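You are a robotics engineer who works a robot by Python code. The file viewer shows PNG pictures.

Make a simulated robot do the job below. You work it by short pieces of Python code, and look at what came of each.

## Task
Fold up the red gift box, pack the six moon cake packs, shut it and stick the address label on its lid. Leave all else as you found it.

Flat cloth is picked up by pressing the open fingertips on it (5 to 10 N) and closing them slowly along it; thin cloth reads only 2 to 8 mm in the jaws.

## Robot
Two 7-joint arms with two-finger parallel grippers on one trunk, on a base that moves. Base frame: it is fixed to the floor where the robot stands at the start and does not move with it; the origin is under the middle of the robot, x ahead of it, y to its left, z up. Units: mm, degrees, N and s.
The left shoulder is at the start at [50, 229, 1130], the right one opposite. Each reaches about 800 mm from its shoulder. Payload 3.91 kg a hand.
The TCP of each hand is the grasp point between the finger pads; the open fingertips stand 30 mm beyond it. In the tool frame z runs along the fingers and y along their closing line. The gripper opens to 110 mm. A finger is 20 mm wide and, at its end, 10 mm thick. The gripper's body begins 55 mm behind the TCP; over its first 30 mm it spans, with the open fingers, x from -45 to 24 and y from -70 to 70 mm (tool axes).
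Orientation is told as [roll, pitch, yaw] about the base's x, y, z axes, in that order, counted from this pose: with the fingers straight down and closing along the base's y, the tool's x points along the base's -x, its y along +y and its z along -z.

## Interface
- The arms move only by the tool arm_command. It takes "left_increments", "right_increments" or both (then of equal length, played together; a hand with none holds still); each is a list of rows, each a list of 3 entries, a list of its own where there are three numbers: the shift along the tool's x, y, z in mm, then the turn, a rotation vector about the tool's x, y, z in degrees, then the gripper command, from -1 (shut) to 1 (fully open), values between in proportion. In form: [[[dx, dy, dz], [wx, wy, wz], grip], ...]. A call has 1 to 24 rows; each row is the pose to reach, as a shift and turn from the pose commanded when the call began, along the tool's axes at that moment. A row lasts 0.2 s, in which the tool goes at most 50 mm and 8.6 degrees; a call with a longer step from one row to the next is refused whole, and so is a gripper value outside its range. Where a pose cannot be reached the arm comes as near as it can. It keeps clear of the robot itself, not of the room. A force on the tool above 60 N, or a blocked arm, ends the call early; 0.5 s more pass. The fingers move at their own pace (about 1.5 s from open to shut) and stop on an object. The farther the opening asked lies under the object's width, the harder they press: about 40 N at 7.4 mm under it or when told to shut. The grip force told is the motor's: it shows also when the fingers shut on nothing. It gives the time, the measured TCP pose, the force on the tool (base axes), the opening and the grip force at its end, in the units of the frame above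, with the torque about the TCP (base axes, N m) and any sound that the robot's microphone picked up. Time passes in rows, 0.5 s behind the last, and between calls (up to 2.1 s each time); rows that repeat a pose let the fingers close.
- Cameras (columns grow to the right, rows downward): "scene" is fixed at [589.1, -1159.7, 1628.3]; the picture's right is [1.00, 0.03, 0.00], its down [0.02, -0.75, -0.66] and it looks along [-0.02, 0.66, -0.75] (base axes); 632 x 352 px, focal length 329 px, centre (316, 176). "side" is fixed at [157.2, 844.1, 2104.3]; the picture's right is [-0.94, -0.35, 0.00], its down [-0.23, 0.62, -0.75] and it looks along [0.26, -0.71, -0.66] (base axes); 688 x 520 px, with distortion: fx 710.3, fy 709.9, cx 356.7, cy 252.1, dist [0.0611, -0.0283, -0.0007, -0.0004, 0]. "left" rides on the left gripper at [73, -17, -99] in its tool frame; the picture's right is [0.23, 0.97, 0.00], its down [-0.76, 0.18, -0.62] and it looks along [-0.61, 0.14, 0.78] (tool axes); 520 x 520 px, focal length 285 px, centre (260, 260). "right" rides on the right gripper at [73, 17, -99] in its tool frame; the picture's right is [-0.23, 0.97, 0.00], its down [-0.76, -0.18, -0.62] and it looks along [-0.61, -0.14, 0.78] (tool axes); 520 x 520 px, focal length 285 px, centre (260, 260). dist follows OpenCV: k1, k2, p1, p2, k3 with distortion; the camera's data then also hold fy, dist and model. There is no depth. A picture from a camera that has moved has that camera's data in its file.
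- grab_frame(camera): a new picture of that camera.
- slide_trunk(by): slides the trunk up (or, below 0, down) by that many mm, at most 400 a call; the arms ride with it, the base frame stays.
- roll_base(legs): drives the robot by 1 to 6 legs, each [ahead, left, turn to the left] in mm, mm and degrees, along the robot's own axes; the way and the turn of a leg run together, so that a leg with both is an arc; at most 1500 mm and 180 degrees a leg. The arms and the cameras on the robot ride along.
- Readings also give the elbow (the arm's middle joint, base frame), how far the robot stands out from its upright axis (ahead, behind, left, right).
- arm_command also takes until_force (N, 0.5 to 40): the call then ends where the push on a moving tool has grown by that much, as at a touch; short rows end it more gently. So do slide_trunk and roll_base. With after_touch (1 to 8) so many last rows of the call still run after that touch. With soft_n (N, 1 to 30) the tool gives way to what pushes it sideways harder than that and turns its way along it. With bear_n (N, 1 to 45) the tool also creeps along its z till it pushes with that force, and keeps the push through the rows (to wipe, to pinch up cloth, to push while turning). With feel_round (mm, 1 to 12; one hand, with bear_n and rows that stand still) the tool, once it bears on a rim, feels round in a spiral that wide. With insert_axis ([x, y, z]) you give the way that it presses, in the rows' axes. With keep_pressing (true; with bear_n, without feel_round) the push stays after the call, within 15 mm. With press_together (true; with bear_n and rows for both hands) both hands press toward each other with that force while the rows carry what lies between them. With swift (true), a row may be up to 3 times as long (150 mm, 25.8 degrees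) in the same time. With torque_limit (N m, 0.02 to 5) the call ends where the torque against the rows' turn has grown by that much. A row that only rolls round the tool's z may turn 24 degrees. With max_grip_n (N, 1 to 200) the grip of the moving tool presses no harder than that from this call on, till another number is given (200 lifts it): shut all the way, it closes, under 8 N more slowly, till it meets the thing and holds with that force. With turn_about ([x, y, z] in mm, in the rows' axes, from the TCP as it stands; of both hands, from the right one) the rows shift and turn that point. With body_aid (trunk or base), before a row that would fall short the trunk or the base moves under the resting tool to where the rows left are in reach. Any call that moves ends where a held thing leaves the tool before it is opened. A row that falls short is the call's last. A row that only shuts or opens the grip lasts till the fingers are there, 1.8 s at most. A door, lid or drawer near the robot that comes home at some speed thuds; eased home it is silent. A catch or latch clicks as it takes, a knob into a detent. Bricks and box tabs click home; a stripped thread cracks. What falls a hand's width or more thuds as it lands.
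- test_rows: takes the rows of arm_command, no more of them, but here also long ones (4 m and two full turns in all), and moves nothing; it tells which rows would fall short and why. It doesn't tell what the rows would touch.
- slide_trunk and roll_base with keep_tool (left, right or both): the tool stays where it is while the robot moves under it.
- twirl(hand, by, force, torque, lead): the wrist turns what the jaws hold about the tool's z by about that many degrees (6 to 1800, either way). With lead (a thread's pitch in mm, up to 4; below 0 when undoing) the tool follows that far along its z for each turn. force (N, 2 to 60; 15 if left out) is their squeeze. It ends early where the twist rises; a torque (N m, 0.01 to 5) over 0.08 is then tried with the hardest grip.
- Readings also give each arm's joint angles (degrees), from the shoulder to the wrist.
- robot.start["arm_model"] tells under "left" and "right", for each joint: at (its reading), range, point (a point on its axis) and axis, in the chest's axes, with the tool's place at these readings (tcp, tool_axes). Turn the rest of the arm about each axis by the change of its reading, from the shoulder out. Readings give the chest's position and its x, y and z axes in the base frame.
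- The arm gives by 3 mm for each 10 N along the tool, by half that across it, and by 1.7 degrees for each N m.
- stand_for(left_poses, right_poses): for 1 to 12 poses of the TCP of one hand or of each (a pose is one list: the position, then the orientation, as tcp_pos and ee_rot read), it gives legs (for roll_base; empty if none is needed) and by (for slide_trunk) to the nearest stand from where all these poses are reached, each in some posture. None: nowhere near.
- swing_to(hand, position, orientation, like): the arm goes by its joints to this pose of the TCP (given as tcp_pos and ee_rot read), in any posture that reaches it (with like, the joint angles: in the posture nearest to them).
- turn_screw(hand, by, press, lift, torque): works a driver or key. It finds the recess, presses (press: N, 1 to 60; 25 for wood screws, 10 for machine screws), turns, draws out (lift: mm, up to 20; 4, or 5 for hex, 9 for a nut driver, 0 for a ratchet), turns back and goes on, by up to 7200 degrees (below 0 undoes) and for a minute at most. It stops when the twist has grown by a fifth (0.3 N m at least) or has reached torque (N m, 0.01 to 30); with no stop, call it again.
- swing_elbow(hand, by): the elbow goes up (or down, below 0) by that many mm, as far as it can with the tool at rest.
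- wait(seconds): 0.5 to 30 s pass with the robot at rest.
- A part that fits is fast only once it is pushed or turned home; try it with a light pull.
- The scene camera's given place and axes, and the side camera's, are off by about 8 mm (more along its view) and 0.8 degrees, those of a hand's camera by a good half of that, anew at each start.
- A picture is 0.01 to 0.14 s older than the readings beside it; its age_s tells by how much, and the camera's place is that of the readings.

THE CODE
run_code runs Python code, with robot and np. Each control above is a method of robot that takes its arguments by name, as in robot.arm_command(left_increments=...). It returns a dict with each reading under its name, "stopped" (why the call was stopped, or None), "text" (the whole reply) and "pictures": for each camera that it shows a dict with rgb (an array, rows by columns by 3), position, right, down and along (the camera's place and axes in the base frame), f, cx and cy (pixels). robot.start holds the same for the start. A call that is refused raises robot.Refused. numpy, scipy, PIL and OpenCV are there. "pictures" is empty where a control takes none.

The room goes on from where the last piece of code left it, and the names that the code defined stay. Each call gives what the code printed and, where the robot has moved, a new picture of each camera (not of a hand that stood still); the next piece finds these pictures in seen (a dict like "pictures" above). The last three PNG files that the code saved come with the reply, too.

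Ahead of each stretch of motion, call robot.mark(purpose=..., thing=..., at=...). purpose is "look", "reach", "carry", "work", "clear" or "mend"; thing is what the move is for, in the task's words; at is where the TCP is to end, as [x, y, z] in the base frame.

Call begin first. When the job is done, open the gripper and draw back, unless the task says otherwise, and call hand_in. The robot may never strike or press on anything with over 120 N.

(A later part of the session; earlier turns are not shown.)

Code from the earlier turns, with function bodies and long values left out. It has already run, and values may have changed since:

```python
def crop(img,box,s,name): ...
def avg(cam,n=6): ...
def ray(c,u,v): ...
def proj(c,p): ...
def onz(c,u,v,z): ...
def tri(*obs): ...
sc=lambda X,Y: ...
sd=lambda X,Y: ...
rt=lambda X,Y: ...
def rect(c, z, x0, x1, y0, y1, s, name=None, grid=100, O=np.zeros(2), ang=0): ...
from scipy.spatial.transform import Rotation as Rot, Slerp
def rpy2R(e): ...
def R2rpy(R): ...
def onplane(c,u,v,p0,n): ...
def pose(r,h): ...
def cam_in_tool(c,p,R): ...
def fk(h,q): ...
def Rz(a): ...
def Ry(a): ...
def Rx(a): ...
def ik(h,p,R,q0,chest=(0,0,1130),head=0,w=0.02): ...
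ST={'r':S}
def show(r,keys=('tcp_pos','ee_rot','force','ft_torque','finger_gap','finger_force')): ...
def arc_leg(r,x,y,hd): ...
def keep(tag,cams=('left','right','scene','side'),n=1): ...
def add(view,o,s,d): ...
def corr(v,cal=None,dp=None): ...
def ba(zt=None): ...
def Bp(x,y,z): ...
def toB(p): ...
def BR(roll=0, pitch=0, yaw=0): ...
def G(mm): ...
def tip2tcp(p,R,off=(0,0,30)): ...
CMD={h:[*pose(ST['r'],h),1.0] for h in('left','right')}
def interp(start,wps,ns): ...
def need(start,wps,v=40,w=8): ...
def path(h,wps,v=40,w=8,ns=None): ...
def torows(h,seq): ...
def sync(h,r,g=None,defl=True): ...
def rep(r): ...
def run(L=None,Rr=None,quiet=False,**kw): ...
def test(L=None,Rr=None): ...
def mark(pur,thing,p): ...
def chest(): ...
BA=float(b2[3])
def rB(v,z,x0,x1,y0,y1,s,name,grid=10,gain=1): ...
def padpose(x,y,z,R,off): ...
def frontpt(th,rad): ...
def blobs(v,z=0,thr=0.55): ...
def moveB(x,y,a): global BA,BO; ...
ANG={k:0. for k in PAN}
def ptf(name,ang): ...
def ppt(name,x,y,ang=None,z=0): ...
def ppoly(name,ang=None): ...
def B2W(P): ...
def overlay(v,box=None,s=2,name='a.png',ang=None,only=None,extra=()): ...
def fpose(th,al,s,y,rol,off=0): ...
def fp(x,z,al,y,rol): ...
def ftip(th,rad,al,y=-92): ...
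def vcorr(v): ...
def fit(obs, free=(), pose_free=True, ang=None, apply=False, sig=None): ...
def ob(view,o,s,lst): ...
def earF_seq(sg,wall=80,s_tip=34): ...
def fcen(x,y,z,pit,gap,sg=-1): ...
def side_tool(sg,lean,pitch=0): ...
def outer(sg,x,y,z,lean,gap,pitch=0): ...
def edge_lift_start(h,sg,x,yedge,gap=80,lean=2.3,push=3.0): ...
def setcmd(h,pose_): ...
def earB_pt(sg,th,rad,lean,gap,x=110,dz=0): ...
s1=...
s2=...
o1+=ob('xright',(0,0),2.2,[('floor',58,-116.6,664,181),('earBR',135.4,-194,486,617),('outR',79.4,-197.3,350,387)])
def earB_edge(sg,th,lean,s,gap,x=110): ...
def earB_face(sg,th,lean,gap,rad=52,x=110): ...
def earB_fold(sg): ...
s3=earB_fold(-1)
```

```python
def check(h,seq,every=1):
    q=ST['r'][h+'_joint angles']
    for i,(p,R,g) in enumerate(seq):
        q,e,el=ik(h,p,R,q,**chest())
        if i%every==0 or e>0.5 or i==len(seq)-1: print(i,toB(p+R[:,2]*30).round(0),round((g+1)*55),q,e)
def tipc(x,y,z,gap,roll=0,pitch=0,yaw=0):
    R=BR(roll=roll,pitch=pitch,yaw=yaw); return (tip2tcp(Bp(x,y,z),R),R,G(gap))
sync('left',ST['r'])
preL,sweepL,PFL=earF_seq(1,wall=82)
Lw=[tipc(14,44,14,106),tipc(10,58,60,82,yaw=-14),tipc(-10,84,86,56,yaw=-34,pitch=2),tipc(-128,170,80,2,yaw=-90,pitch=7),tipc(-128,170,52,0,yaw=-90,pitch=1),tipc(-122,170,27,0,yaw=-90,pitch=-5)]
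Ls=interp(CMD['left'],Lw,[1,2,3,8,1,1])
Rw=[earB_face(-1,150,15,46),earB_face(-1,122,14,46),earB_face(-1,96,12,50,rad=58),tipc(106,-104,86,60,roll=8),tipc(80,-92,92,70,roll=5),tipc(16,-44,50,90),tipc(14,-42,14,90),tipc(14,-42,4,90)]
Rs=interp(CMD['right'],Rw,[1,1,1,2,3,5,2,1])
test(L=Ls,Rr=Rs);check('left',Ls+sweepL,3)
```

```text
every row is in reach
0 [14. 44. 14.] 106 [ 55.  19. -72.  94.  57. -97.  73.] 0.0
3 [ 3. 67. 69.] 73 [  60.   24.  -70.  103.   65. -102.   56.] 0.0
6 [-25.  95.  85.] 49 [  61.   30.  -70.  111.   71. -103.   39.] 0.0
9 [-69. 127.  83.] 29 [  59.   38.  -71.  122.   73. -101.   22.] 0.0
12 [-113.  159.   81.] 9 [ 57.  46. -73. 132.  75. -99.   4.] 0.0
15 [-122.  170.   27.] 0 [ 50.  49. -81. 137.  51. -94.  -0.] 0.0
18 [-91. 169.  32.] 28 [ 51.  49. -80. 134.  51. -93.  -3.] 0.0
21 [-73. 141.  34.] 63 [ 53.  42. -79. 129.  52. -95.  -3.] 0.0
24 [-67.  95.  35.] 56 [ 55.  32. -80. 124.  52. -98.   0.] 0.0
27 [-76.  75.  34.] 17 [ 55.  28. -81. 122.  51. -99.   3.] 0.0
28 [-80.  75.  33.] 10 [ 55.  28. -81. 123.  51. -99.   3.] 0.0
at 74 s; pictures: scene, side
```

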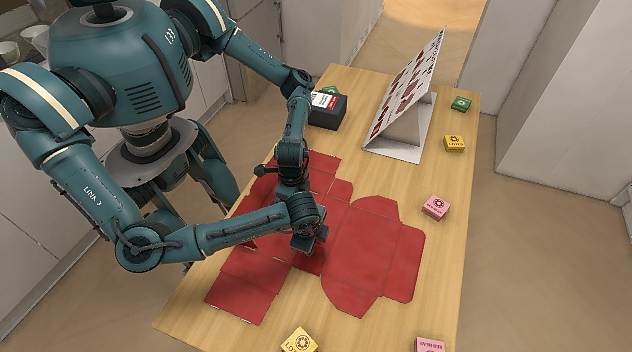

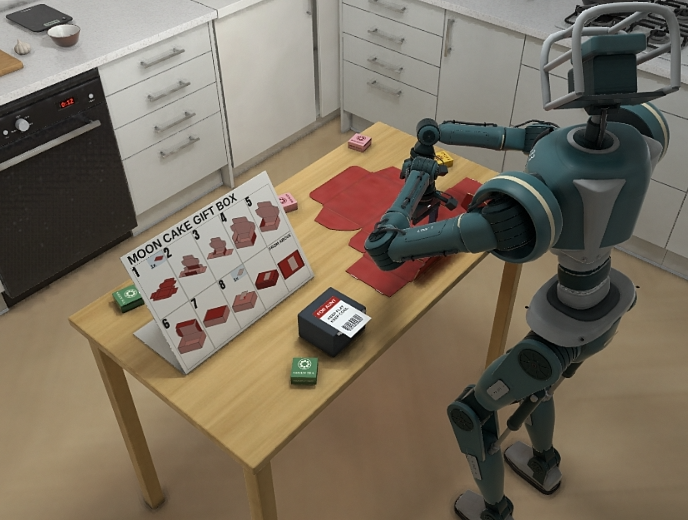

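```python
mark('clear','red gift box: right back ear',Rs[4][0])
r=run(Rr=Rs[:5],quiet=True);keep('z',cams=('right',))
Rs2=interp(CMD['right'],Rw[4:],[4,6,3,1])
mark('reach','red gift box: hold its floor, reach the left front ear',Rs2[-1][0])
r=run(L=Ls,Rr=Rs2,quiet=True)
r=run(Rr=[Rs2[-1]]*2,bear_n=22,keep_pressing=True)
keep('A',n=2)
ANG.update(earBR=87,earFR=89)
overlay('Ascene',(180,130,440,340),4.5,'a.png')
overlay('Aleft',(0,0,520,380),2.2,'b.png')
overlay('zright',(0,0,520,380),2.2,'c.png')
```

```text
t 80.0 stopped: None
  L tcpB [-126.6  170.2   56.4] tipB [-124.2  170.4   26.5] rpyB [  4.6   0.5 -90. ] F [ 0.3 -0.8  0. ] T [-0.   -0.02  0.  ] gap 0.2 30.1 err [-2.   0.2 -0.5] q [51, 49, -83, 137, 52, -93, 0]
  R tcpB [ 14.5 -40.3  29.6] tipB [ 14.6 -40.3  -0.4] rpyB [-0.1 -0.2  0.3] F [-3.9 -3.9 19.5] T [0.01 0.13 0.  ] gap 89.1 0.1 err [-0.6 -0.6  5.9] q [52, 18, -69, 92, 54, -96, 60]
  >> right joints allow a turn about the tool's z of: [140.0, -240.0]
at 80 s; pictures: scene, right, left, side, a.png, b.png, c.png
```

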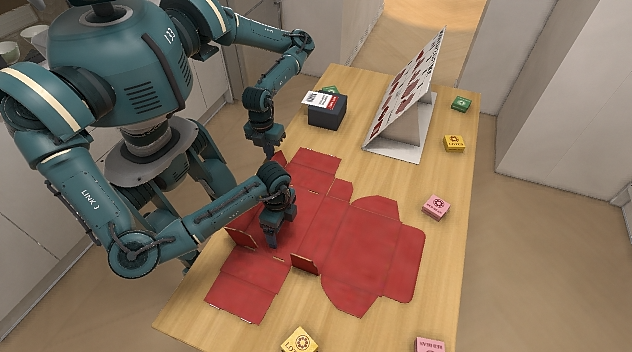

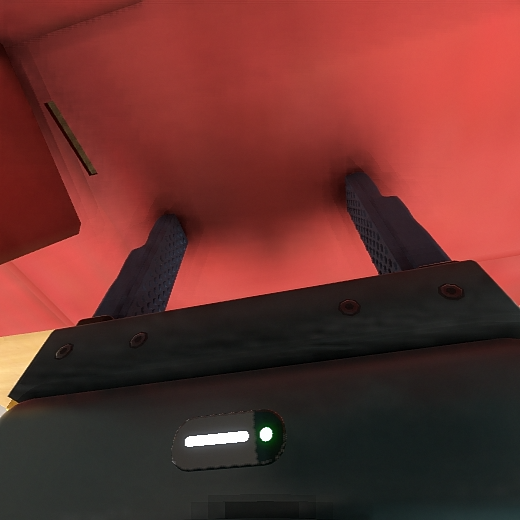

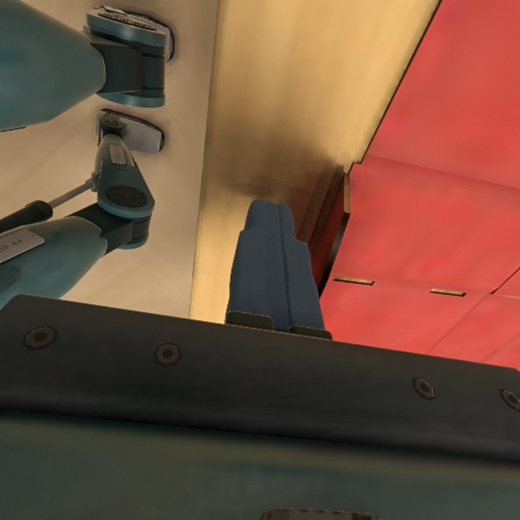

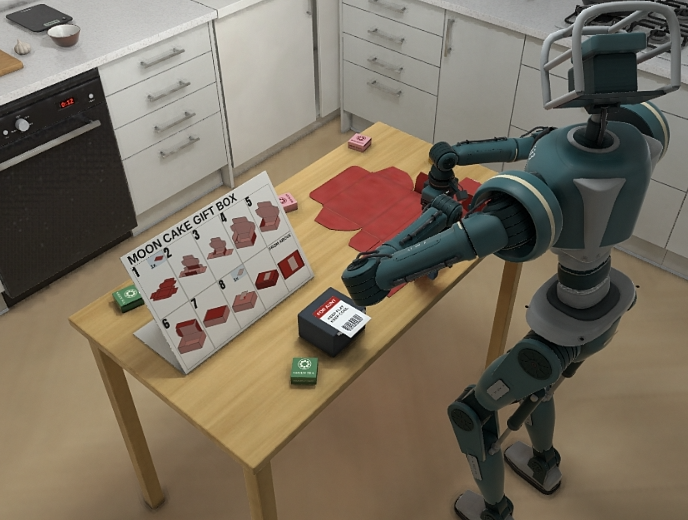

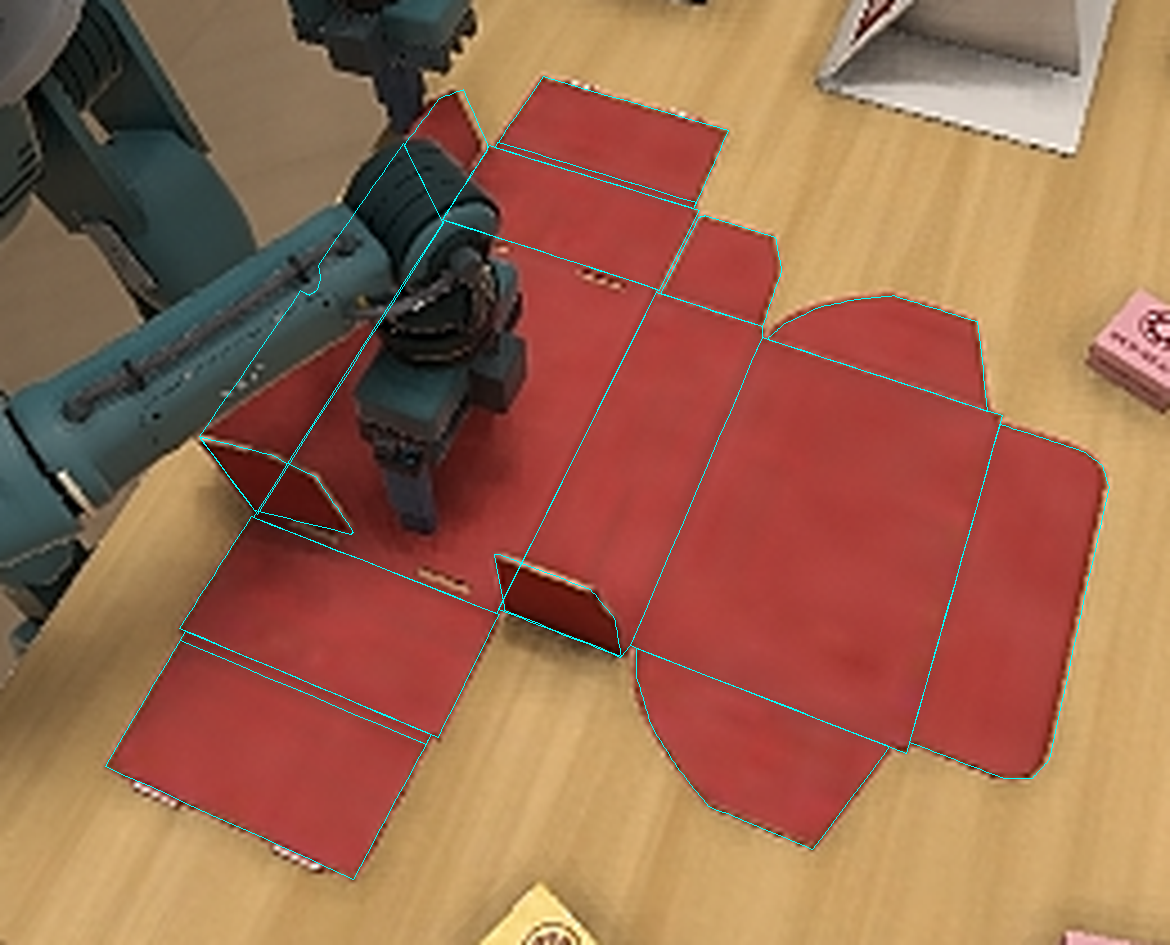

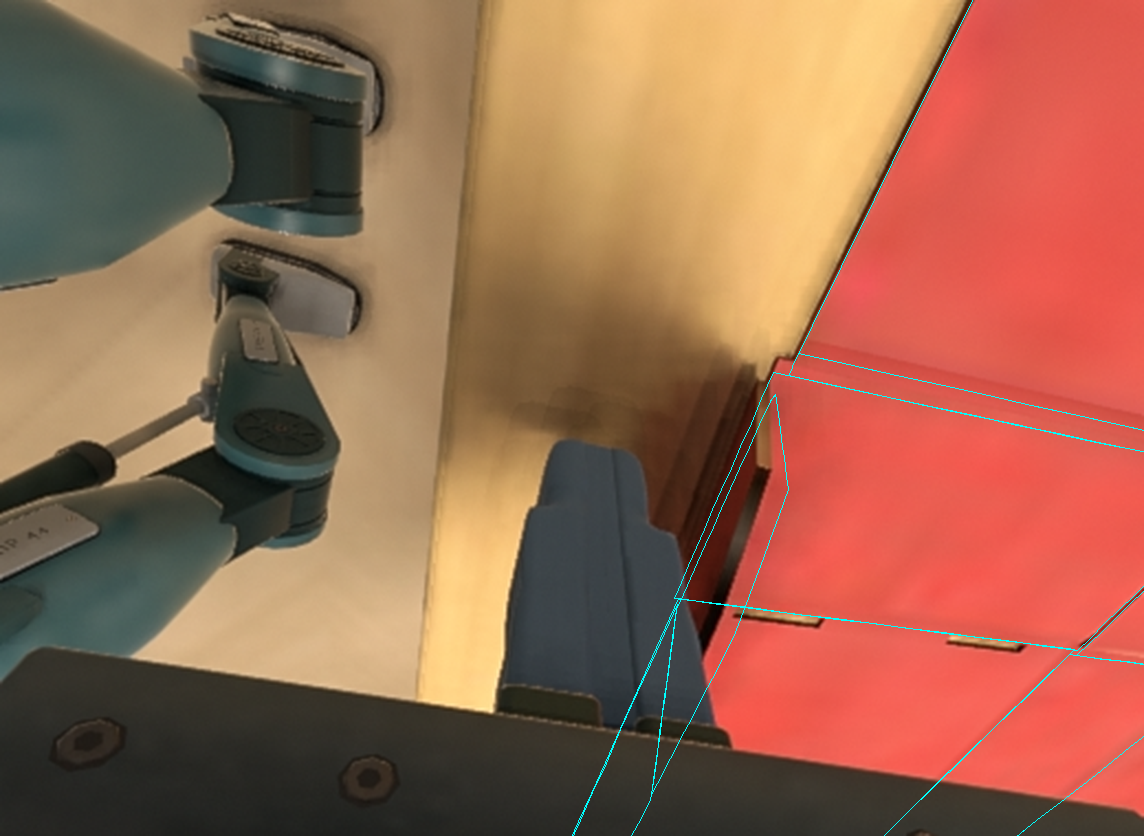

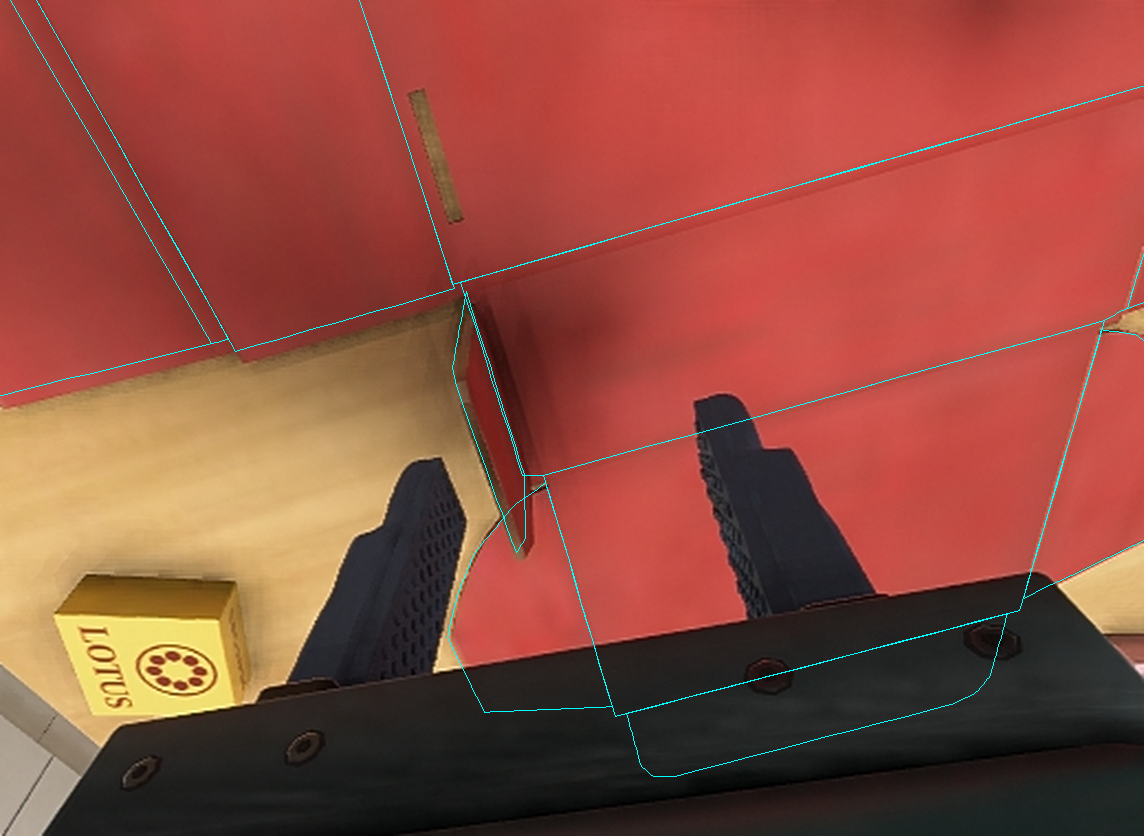

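```python
sw=sweepL[:-2]+[PFL(-3,17,-45),PFL(-3.5,8,-45),PFL(-3.5,8,-45)]
mark('work','red gift box: crease the left front ear',sw[-1][0])
r=run(L=sw)
keep('B',cams=('left',))
overlay('Bleft',(100,50,450,330),3,'a.png',only=['front','earFL','floor'],ang=dict(ANG,front=82,earFL=170))
```

```text
t 83.0 stopped: None
  L tcpB [-83.1  77.8  61. ] tipB [-78.7  78.1  31.3] rpyB [  8.3   0.7 -89.6] F [3.1 1.9 0.4] T [ 0.16 -0.25  0.1 ] gap 9.9 30.9 err [ 1.6  2.8 -1.9] q [56, 28, -83, 123, 51, -99, 4]
  R tcpB [ 14.5 -40.2  29.5] tipB [ 14.6 -40.2  -0.5] rpyB [-0.1 -0.2  0.3] F [-4.3 -4.4 23.5] T [-0.11  0.18 -0.05] gap 89.1 0.0 err [-0.5 -0.5  5.8] q [52, 18, -69, 92, 54, -96, 60]
  >> left joints allow a turn about the tool's z of: [200.0, -180.0]
at 83 s; pictures: scene, left, side, a.png
```

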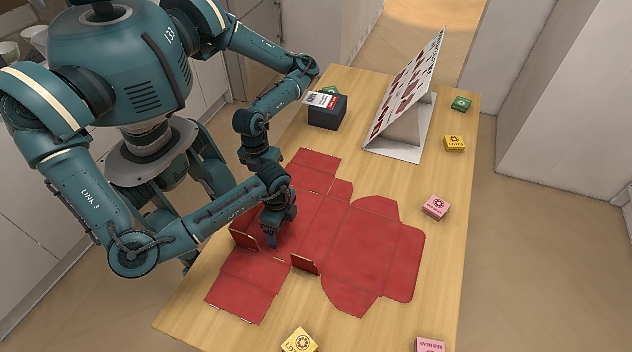

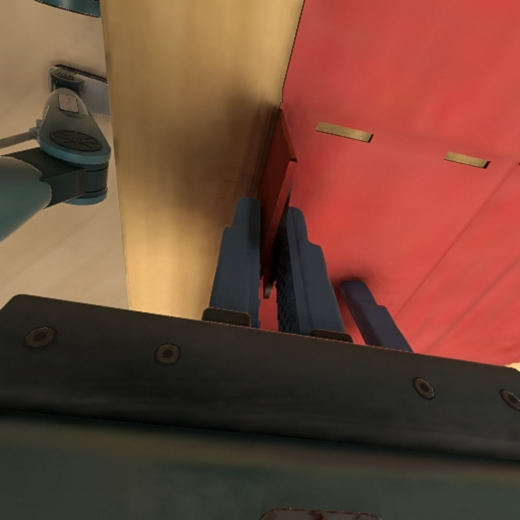

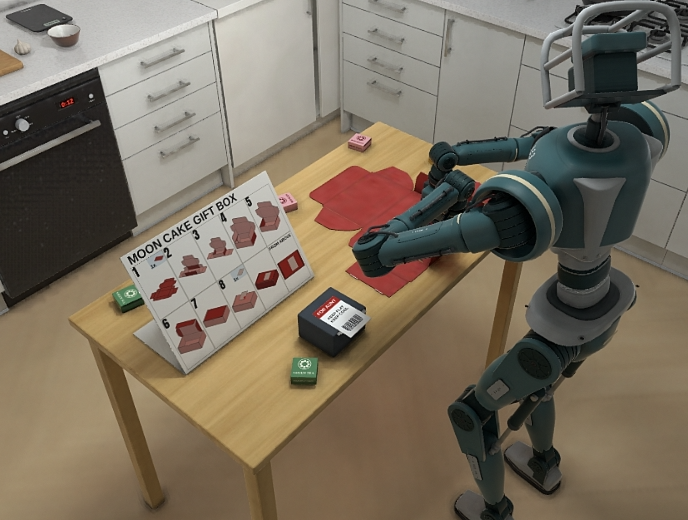

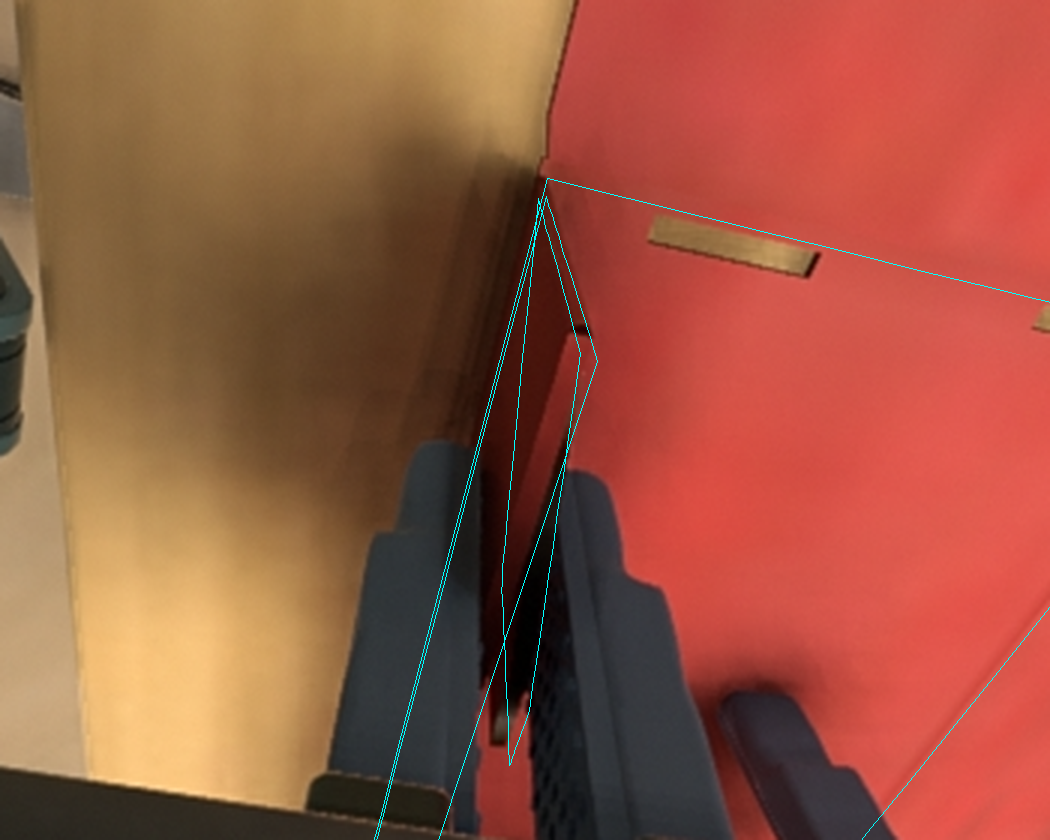

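```python
up=[PFL(-6,16,-45,50),PFL(-10,20,-48,75),PFL(-10,24,-55,98)]
mark('clear','red gift box: left front ear',up[-1][0])
seq=up+interp(up[-1],[tipc(10,140,104,70,yaw=-45,roll=-4),outer(1,110,199,38,3,80)],[5,6])
test(L=seq)
mark('reach','red gift box: left back ear',outer(1,110,198,0,3,80)[0])
r=run(L=seq);keep('C',n=2)
ANG['earFL']=89
overlay('Cscene',(180,130,440,340),4.5,'a.png')
overlay('Cleft',(0,0,520,380),2.2,'b.png')
```

```text
every row is in reach
Traceback (most recent call last):
  File "code46", line 7, in <module>
    r=run(L=seq);keep('C',n=2)
  File "code13", line 46, in run
    r=robot.arm_command(**a,**kw)
Refused: row 4 steps farther than a row can; nothing moved
at 83 s; pictures: scene, side
```

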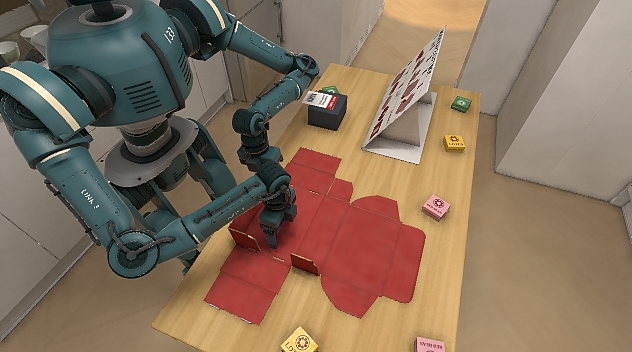

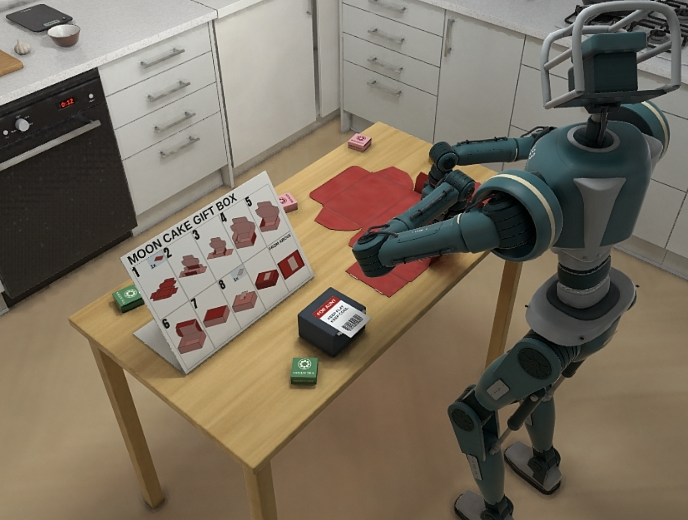

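```python
wp=[tipc(10,140,104,70,yaw=-45,roll=-4),outer(1,110,199,38,3,80)]
seq=up+interp(up[-1],wp,need(up[-1],wp,35,8))
r=run(L=seq);keep('C',n=2)
ANG['earFL']=89
overlay('Cscene',(180,130,440,340),4.5,'a.png')
overlay('Cleft',(0,0,520,380),2.2,'b.png')
```

```text
t 87.2 stopped: None
  L tcpB [109.7 162.9  67.5] tipB [109.6 161.7  37.5] rpyB [-2.4  0.3  0.2] F [0.4 0.3 0. ] T [ 0.01 -0.01 -0.02] gap 79.9 0.0 err [-0.3  2.3 -2.6] q [63, 33, -72, 84, 69, -89, 52]
  R tcpB [ 14.4 -39.9  29.5] tipB [ 14.7 -39.9  -0.5] rpyB [ 0.  -0.5  0.3] F [-2.2 -2.9 21.5] T [-0.11  0.13  0.03] gap 89.4 0.0 err [-0.6 -0.2  5.8] q [52, 18, -69, 92, 54, -96, 60]
  >> left joints allow a turn about the tool's z of: [220.0, -140.0]
at 87 s; pictures: scene, left, side, a.png, b.png
```

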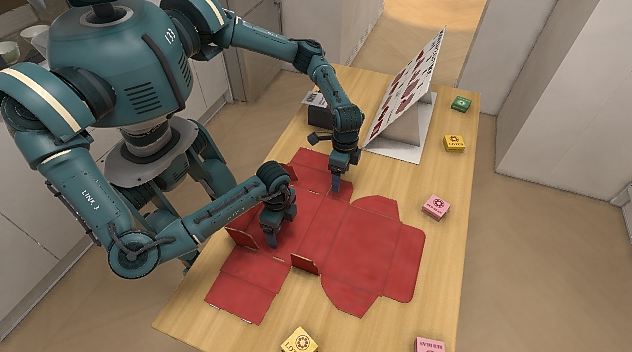

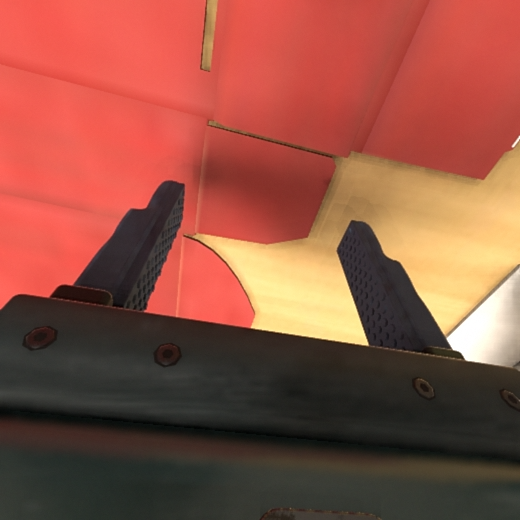

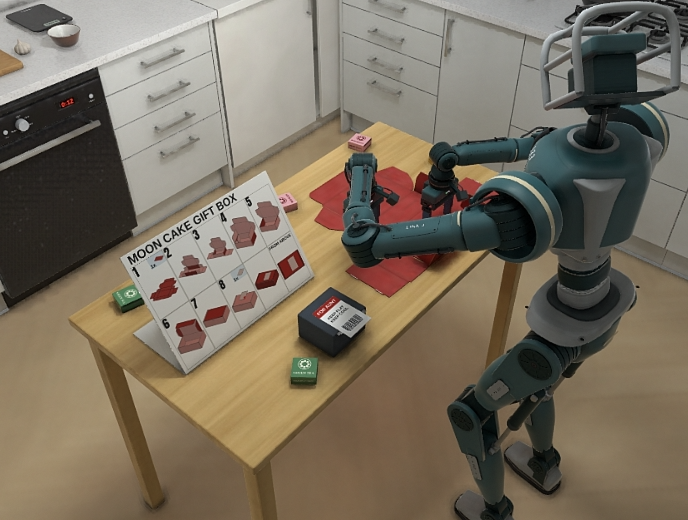

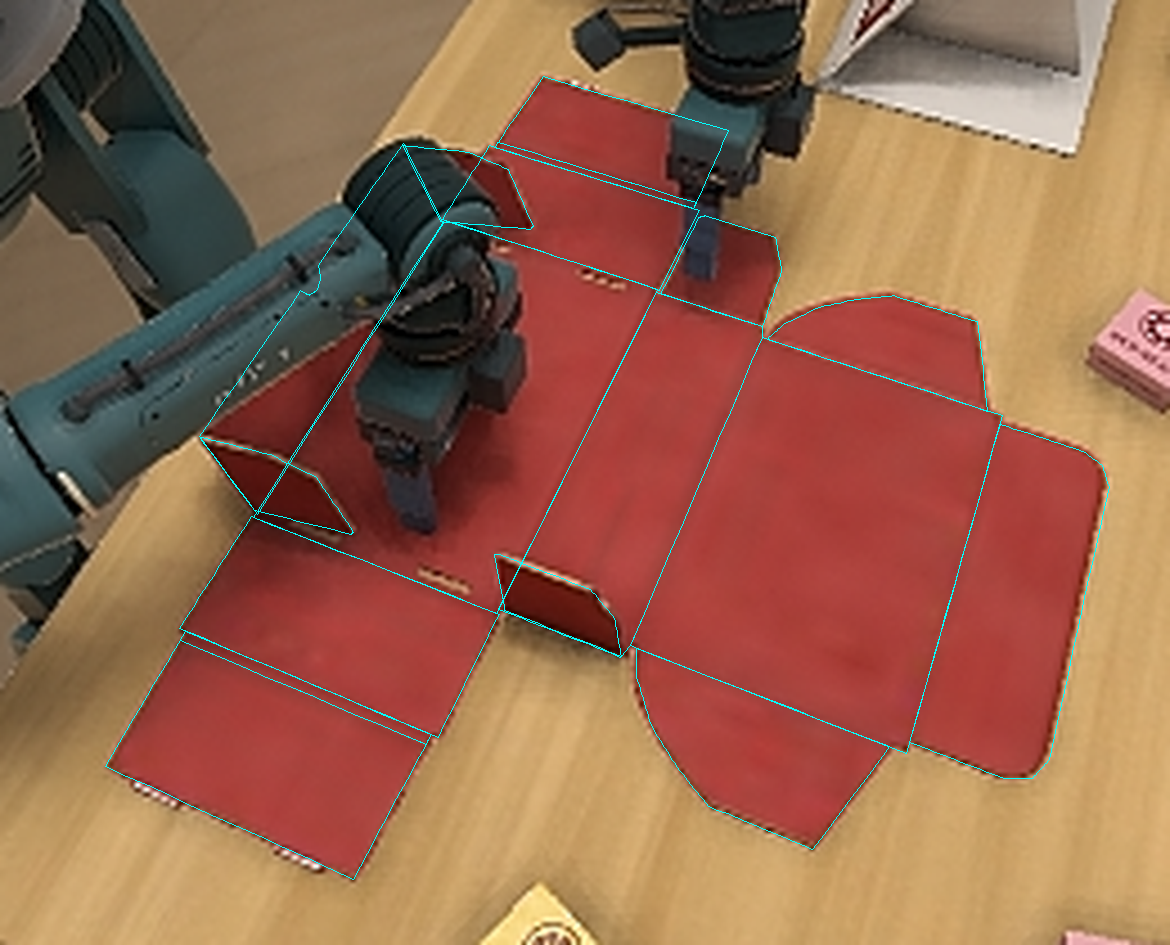

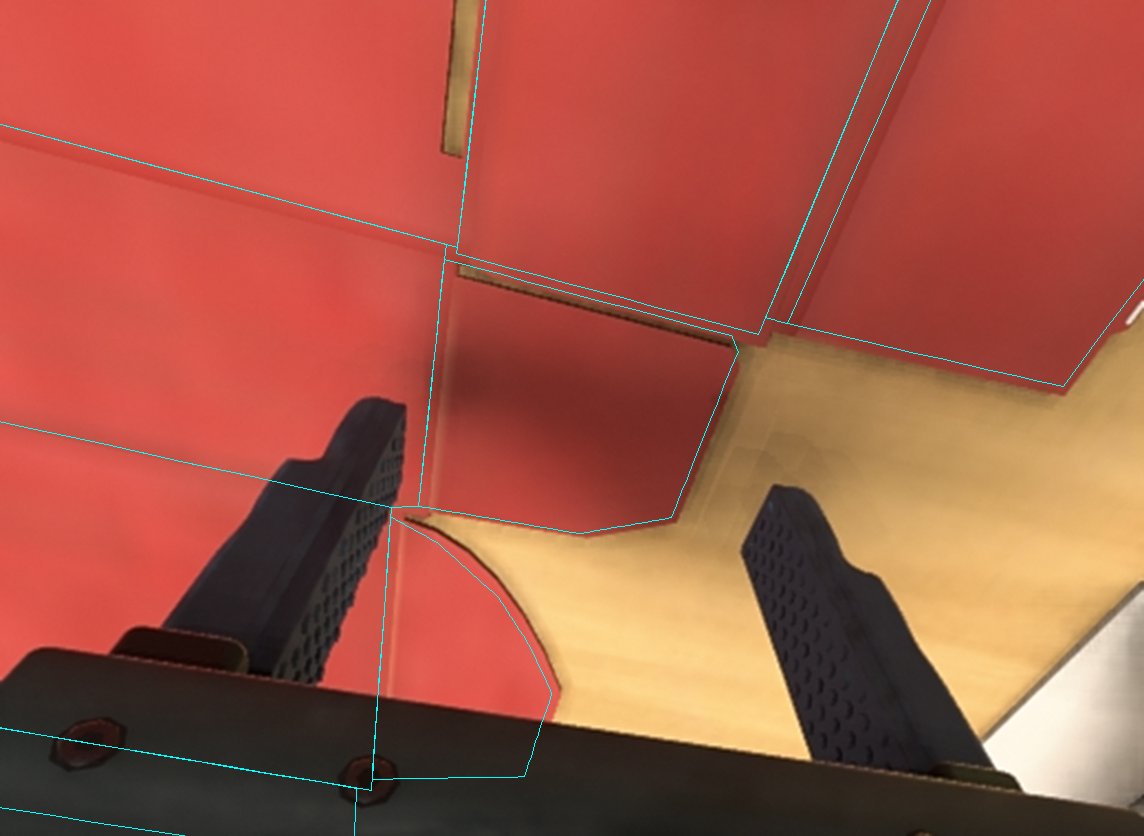

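```python
def blend(h,k=0.75):
    p,R=pose(ST['r'],h); p0,Ra,g=CMD[h]
    CMD[h]=[p0+k*(p-p0),Ra@Rot.from_rotvec(k*Rot.from_matrix(Ra.T@R).as_rotvec()).as_matrix(),g]
blend('left',0.85)
moveB(1.2,0.8,0)
r=edge_lift_start('left',1,110,194.5,lean=3.0,push=3.0)
p,R=pose(r,'left');pp=toB(p+R@np.array([0,40,30]));print('pad',pp.round(1))
```

```text
box [ 481.  -647.7  853. ] -20.36
t 89.6 stopped: None
  L tcpB [109.7 155.1  30.5] tipB [109.7 154.1   0.5] rpyB [-2.   0.1  0.1] F [-0.9  5.   4.2] T [ 0.35 -0.03  0.  ] gap 80.7 3.3 err [-0.1  0.8  1.3] q [60, 30, -73, 80, 66, -85, 51]
  R tcpB [ 13.2 -40.7  29.5] tipB [ 13.5 -40.7  -0.5] rpyB [ 0.  -0.5  0.3] F [-1.3 -3.7 21.9] T [-0.04  0.11 -0.01] gap 89.4 0.1 err [-0.6 -0.2  5.8] q [52, 18, -69, 92, 54, -96, 60]
  >> left joints allow a turn about the tool's z of: [220.0, -170.0]
pad [109.7 194.1  -0.9]
at 90 s; pictures: scene, left, side
```

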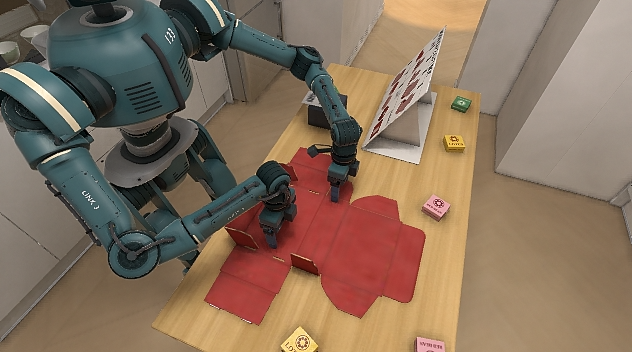

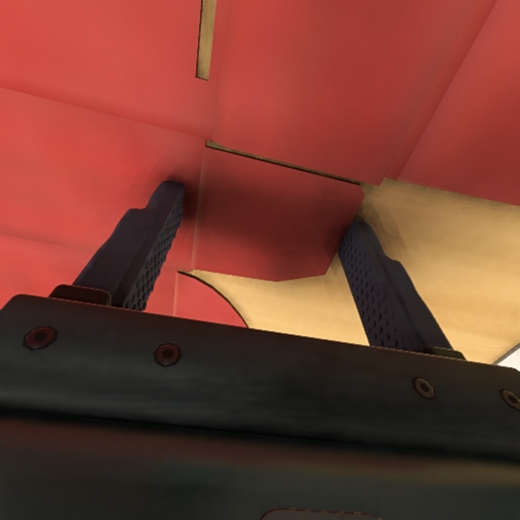

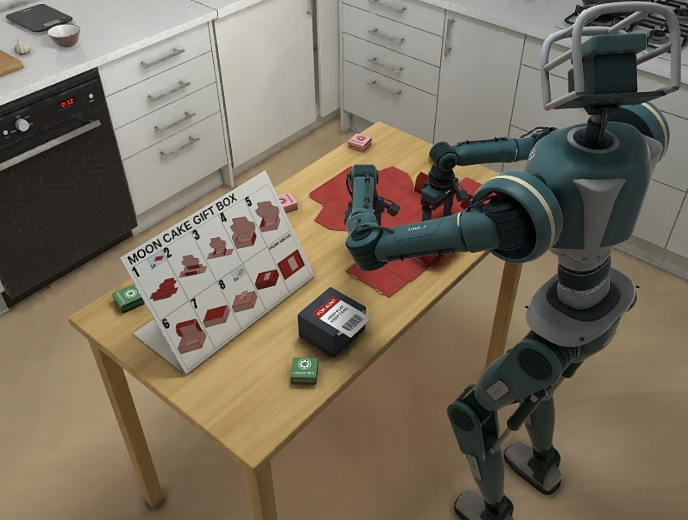

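```python
setcmd('left',outer(1,110,191.5,-2.4,3.0,80))
s1=[earB_pt(1,th,rad,ln,80,dz=dz) for th,rad,ln,dz in[(0,70.3,3,-0.8),(2,70,3,-0.5),(6.5,70,3,-0.3),(14,70,3,-0.3),(24,70,3.5,-0.5),(36,70,5,-0.5),(50,70,7,-0.5)]]
s2=[outer(1,110,176,58,8,80),outer(1,110,194,46,9,80),outer(1,110,200,27,10,80),outer(1,110,192,10,12,80)]
mark('work','red gift box: crease the left back ear',earB_face(1,174,15,46)[0])
r=run(L=s1+s2);keep('D',cams=('left',))
overlay('Dleft',(0,0,520,380),2.2,'b.png',ang=dict(ANG,earBL=25))
```

```text
t 92.2 stopped: None
  L tcpB [111.4 157.3  47.2] tipB [111.2 151.3  17.8] rpyB [-11.7   0.3  -0.2] F [ 0.9 -0.   0.1] T [-0.01  0.03 -0.01] gap 80.0 0.0 err [ 1.4 -1.8 -0.5] q [57, 35, -66, 83, 72, -82, 46]
  R tcpB [ 13.3 -40.8  29.5] tipB [ 13.5 -40.8  -0.5] rpyB [ 0.  -0.5  0.3] F [-1.4 -2.5 21.8] T [-0.14  0.16 -0.01] gap 89.4 0.0 err [-0.6 -0.3  5.8] q [52, 18, -69, 92, 54, -96, 60]
  >> left joints allow a turn about the tool's z of: [220.0, -130.0]
at 92 s; pictures: scene, left, side, b.png
```

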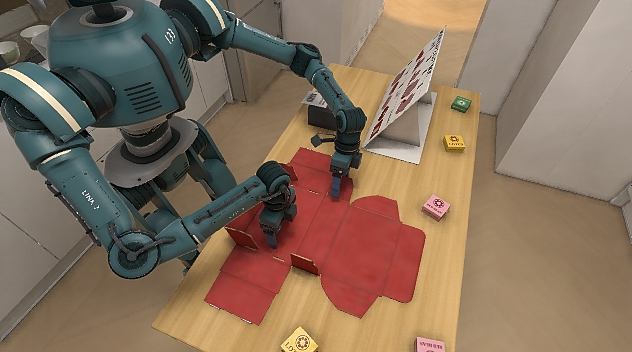

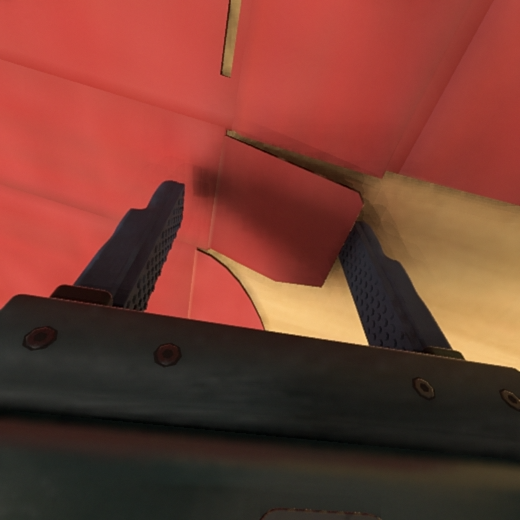

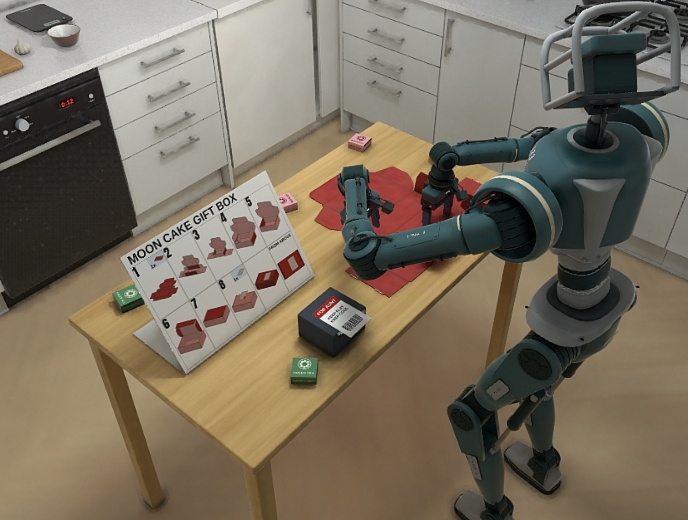

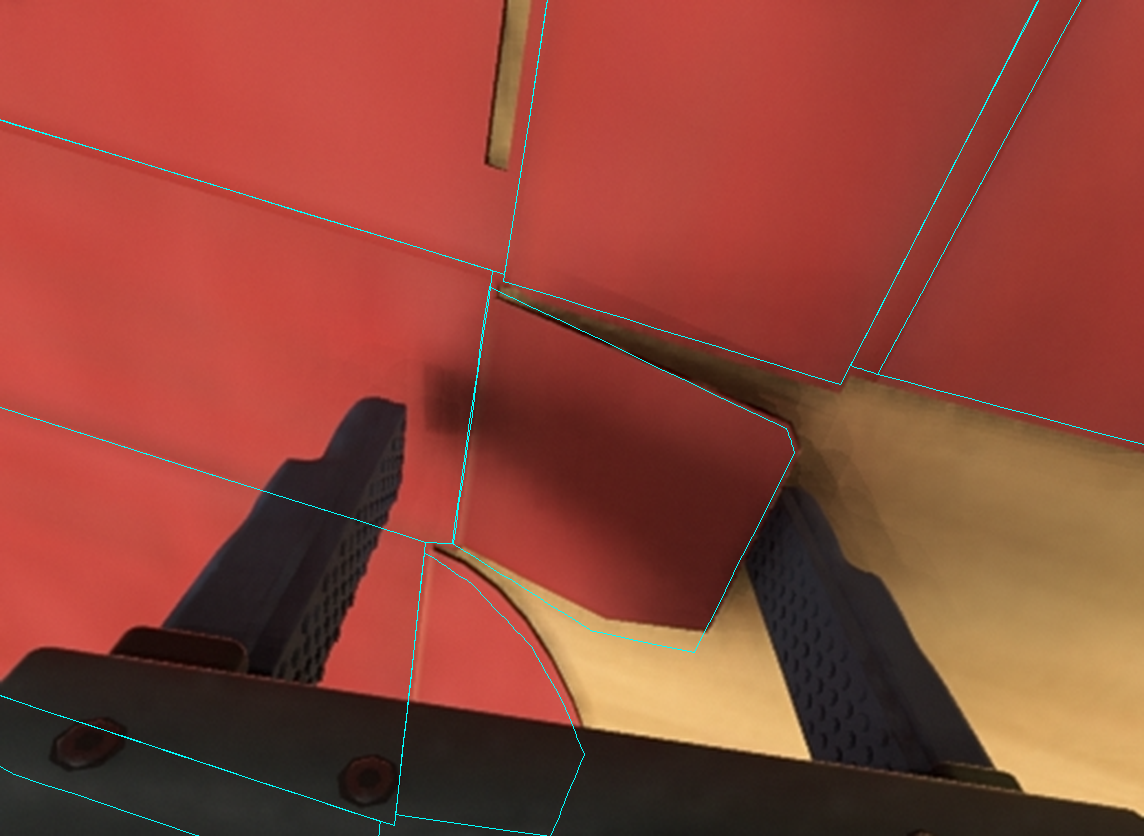

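```python
s3=[earB_edge(1,th,ln,s,g) for th,ln,s,g in[(28,13,15,76),(40,14,16,70),(53,14,18,62),(65,15,20,54),(76,15,22,48)]]+earB_fold(1)[4:]
r=run(L=s3);keep('E',cams=('left',))
rel=[earB_face(1,150,15,46),earB_face(1,122,14,46),earB_face(1,96,12,50,rad=58),tipc(110,112,84,62,roll=-8)]
def farpad(x,z,gap,pitch,y=122.5):
    R=BR(yaw=-90,pitch=pitch); return (tip2tcp(Bp(x,y,z),R,(0,gap/2,30)),R,G(gap))
print((Rz(-BA)@farpad(0,0,110,3)[1]).round(2))
wp=[tipc(106,120,92,86,yaw=-45,roll=-3,pitch=1),farpad(158,86,110,3)]
seq=rel+interp(rel[-1],wp,need(rel[-1],wp,35,8.3))
test(L=seq)
mark('reach','red gift box: back wall, by its left ear',farpad(152,44,110,3)[0])
r=run(L=seq);keep('F',n=2)
ANG['earBL']=87
overlay('Fscene',(180,130,440,340),4.5,'a.png')
overlay('Fleft',(0,0,520,380),2.2,'b.png')
```

```text
t 94.8 stopped: None
  L tcpB [110.9  53.2  41.9] tipB [110.9  45.6  12.9] rpyB [-14.5  -0.1  -0.1] F [-0.   3.2  9.2] T [ 0.3   0.03 -0.02] gap 45.7 0.3 err [ 0.9 -0.8  1.4] q [59, 20, -69, 75, 69, -79, 53]
  R tcpB [ 13.2 -40.7  29.5] tipB [ 13.5 -40.7  -0.5] rpyB [ 0.  -0.6  0.3] F [-0.5 -3.  19.5] T [-0.08  0.09 -0.04] gap 89.4 0.1 err [-0.6 -0.2  5.8] q [52, 18, -69, 92, 54, -96, 60]
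  >> left joints allow a turn about the tool's z of: [220.0, -160.0]
[[-0.    1.   -0.05]
 [ 1.    0.    0.  ]
 [ 0.   -0.05 -1.  ]]
every row is in reach
t 98.4 stopped: None
  L tcpB [104.5 121.3 117.5] tipB [102.9 121.3  87.5] rpyB [ -3.    0.1 -90.1] F [0.1 0.4 0.3] T [0.03 0.01 0.03] gap 110.0 0.1 err [-0.2 -1.2 -1.3] q [73, 27, -77, 82, 77, -95, -33]
  R tcpB [ 13.4 -40.7  29.5] tipB [ 13.6 -40.7  -0.5] rpyB [ 0.  -0.5  0.3] F [-1.6 -2.6 22.2] T [-0.11  0.14 -0.02] gap 89.4 0.1 err [-0.5 -0.2  5.8] q [52, 18, -69, 92, 54, -97, 60]
  >> left joints allow a turn about the tool's z of: [140.0, -210.0]
at 98 s; pictures: scene, left, side, a.png, b.png
```

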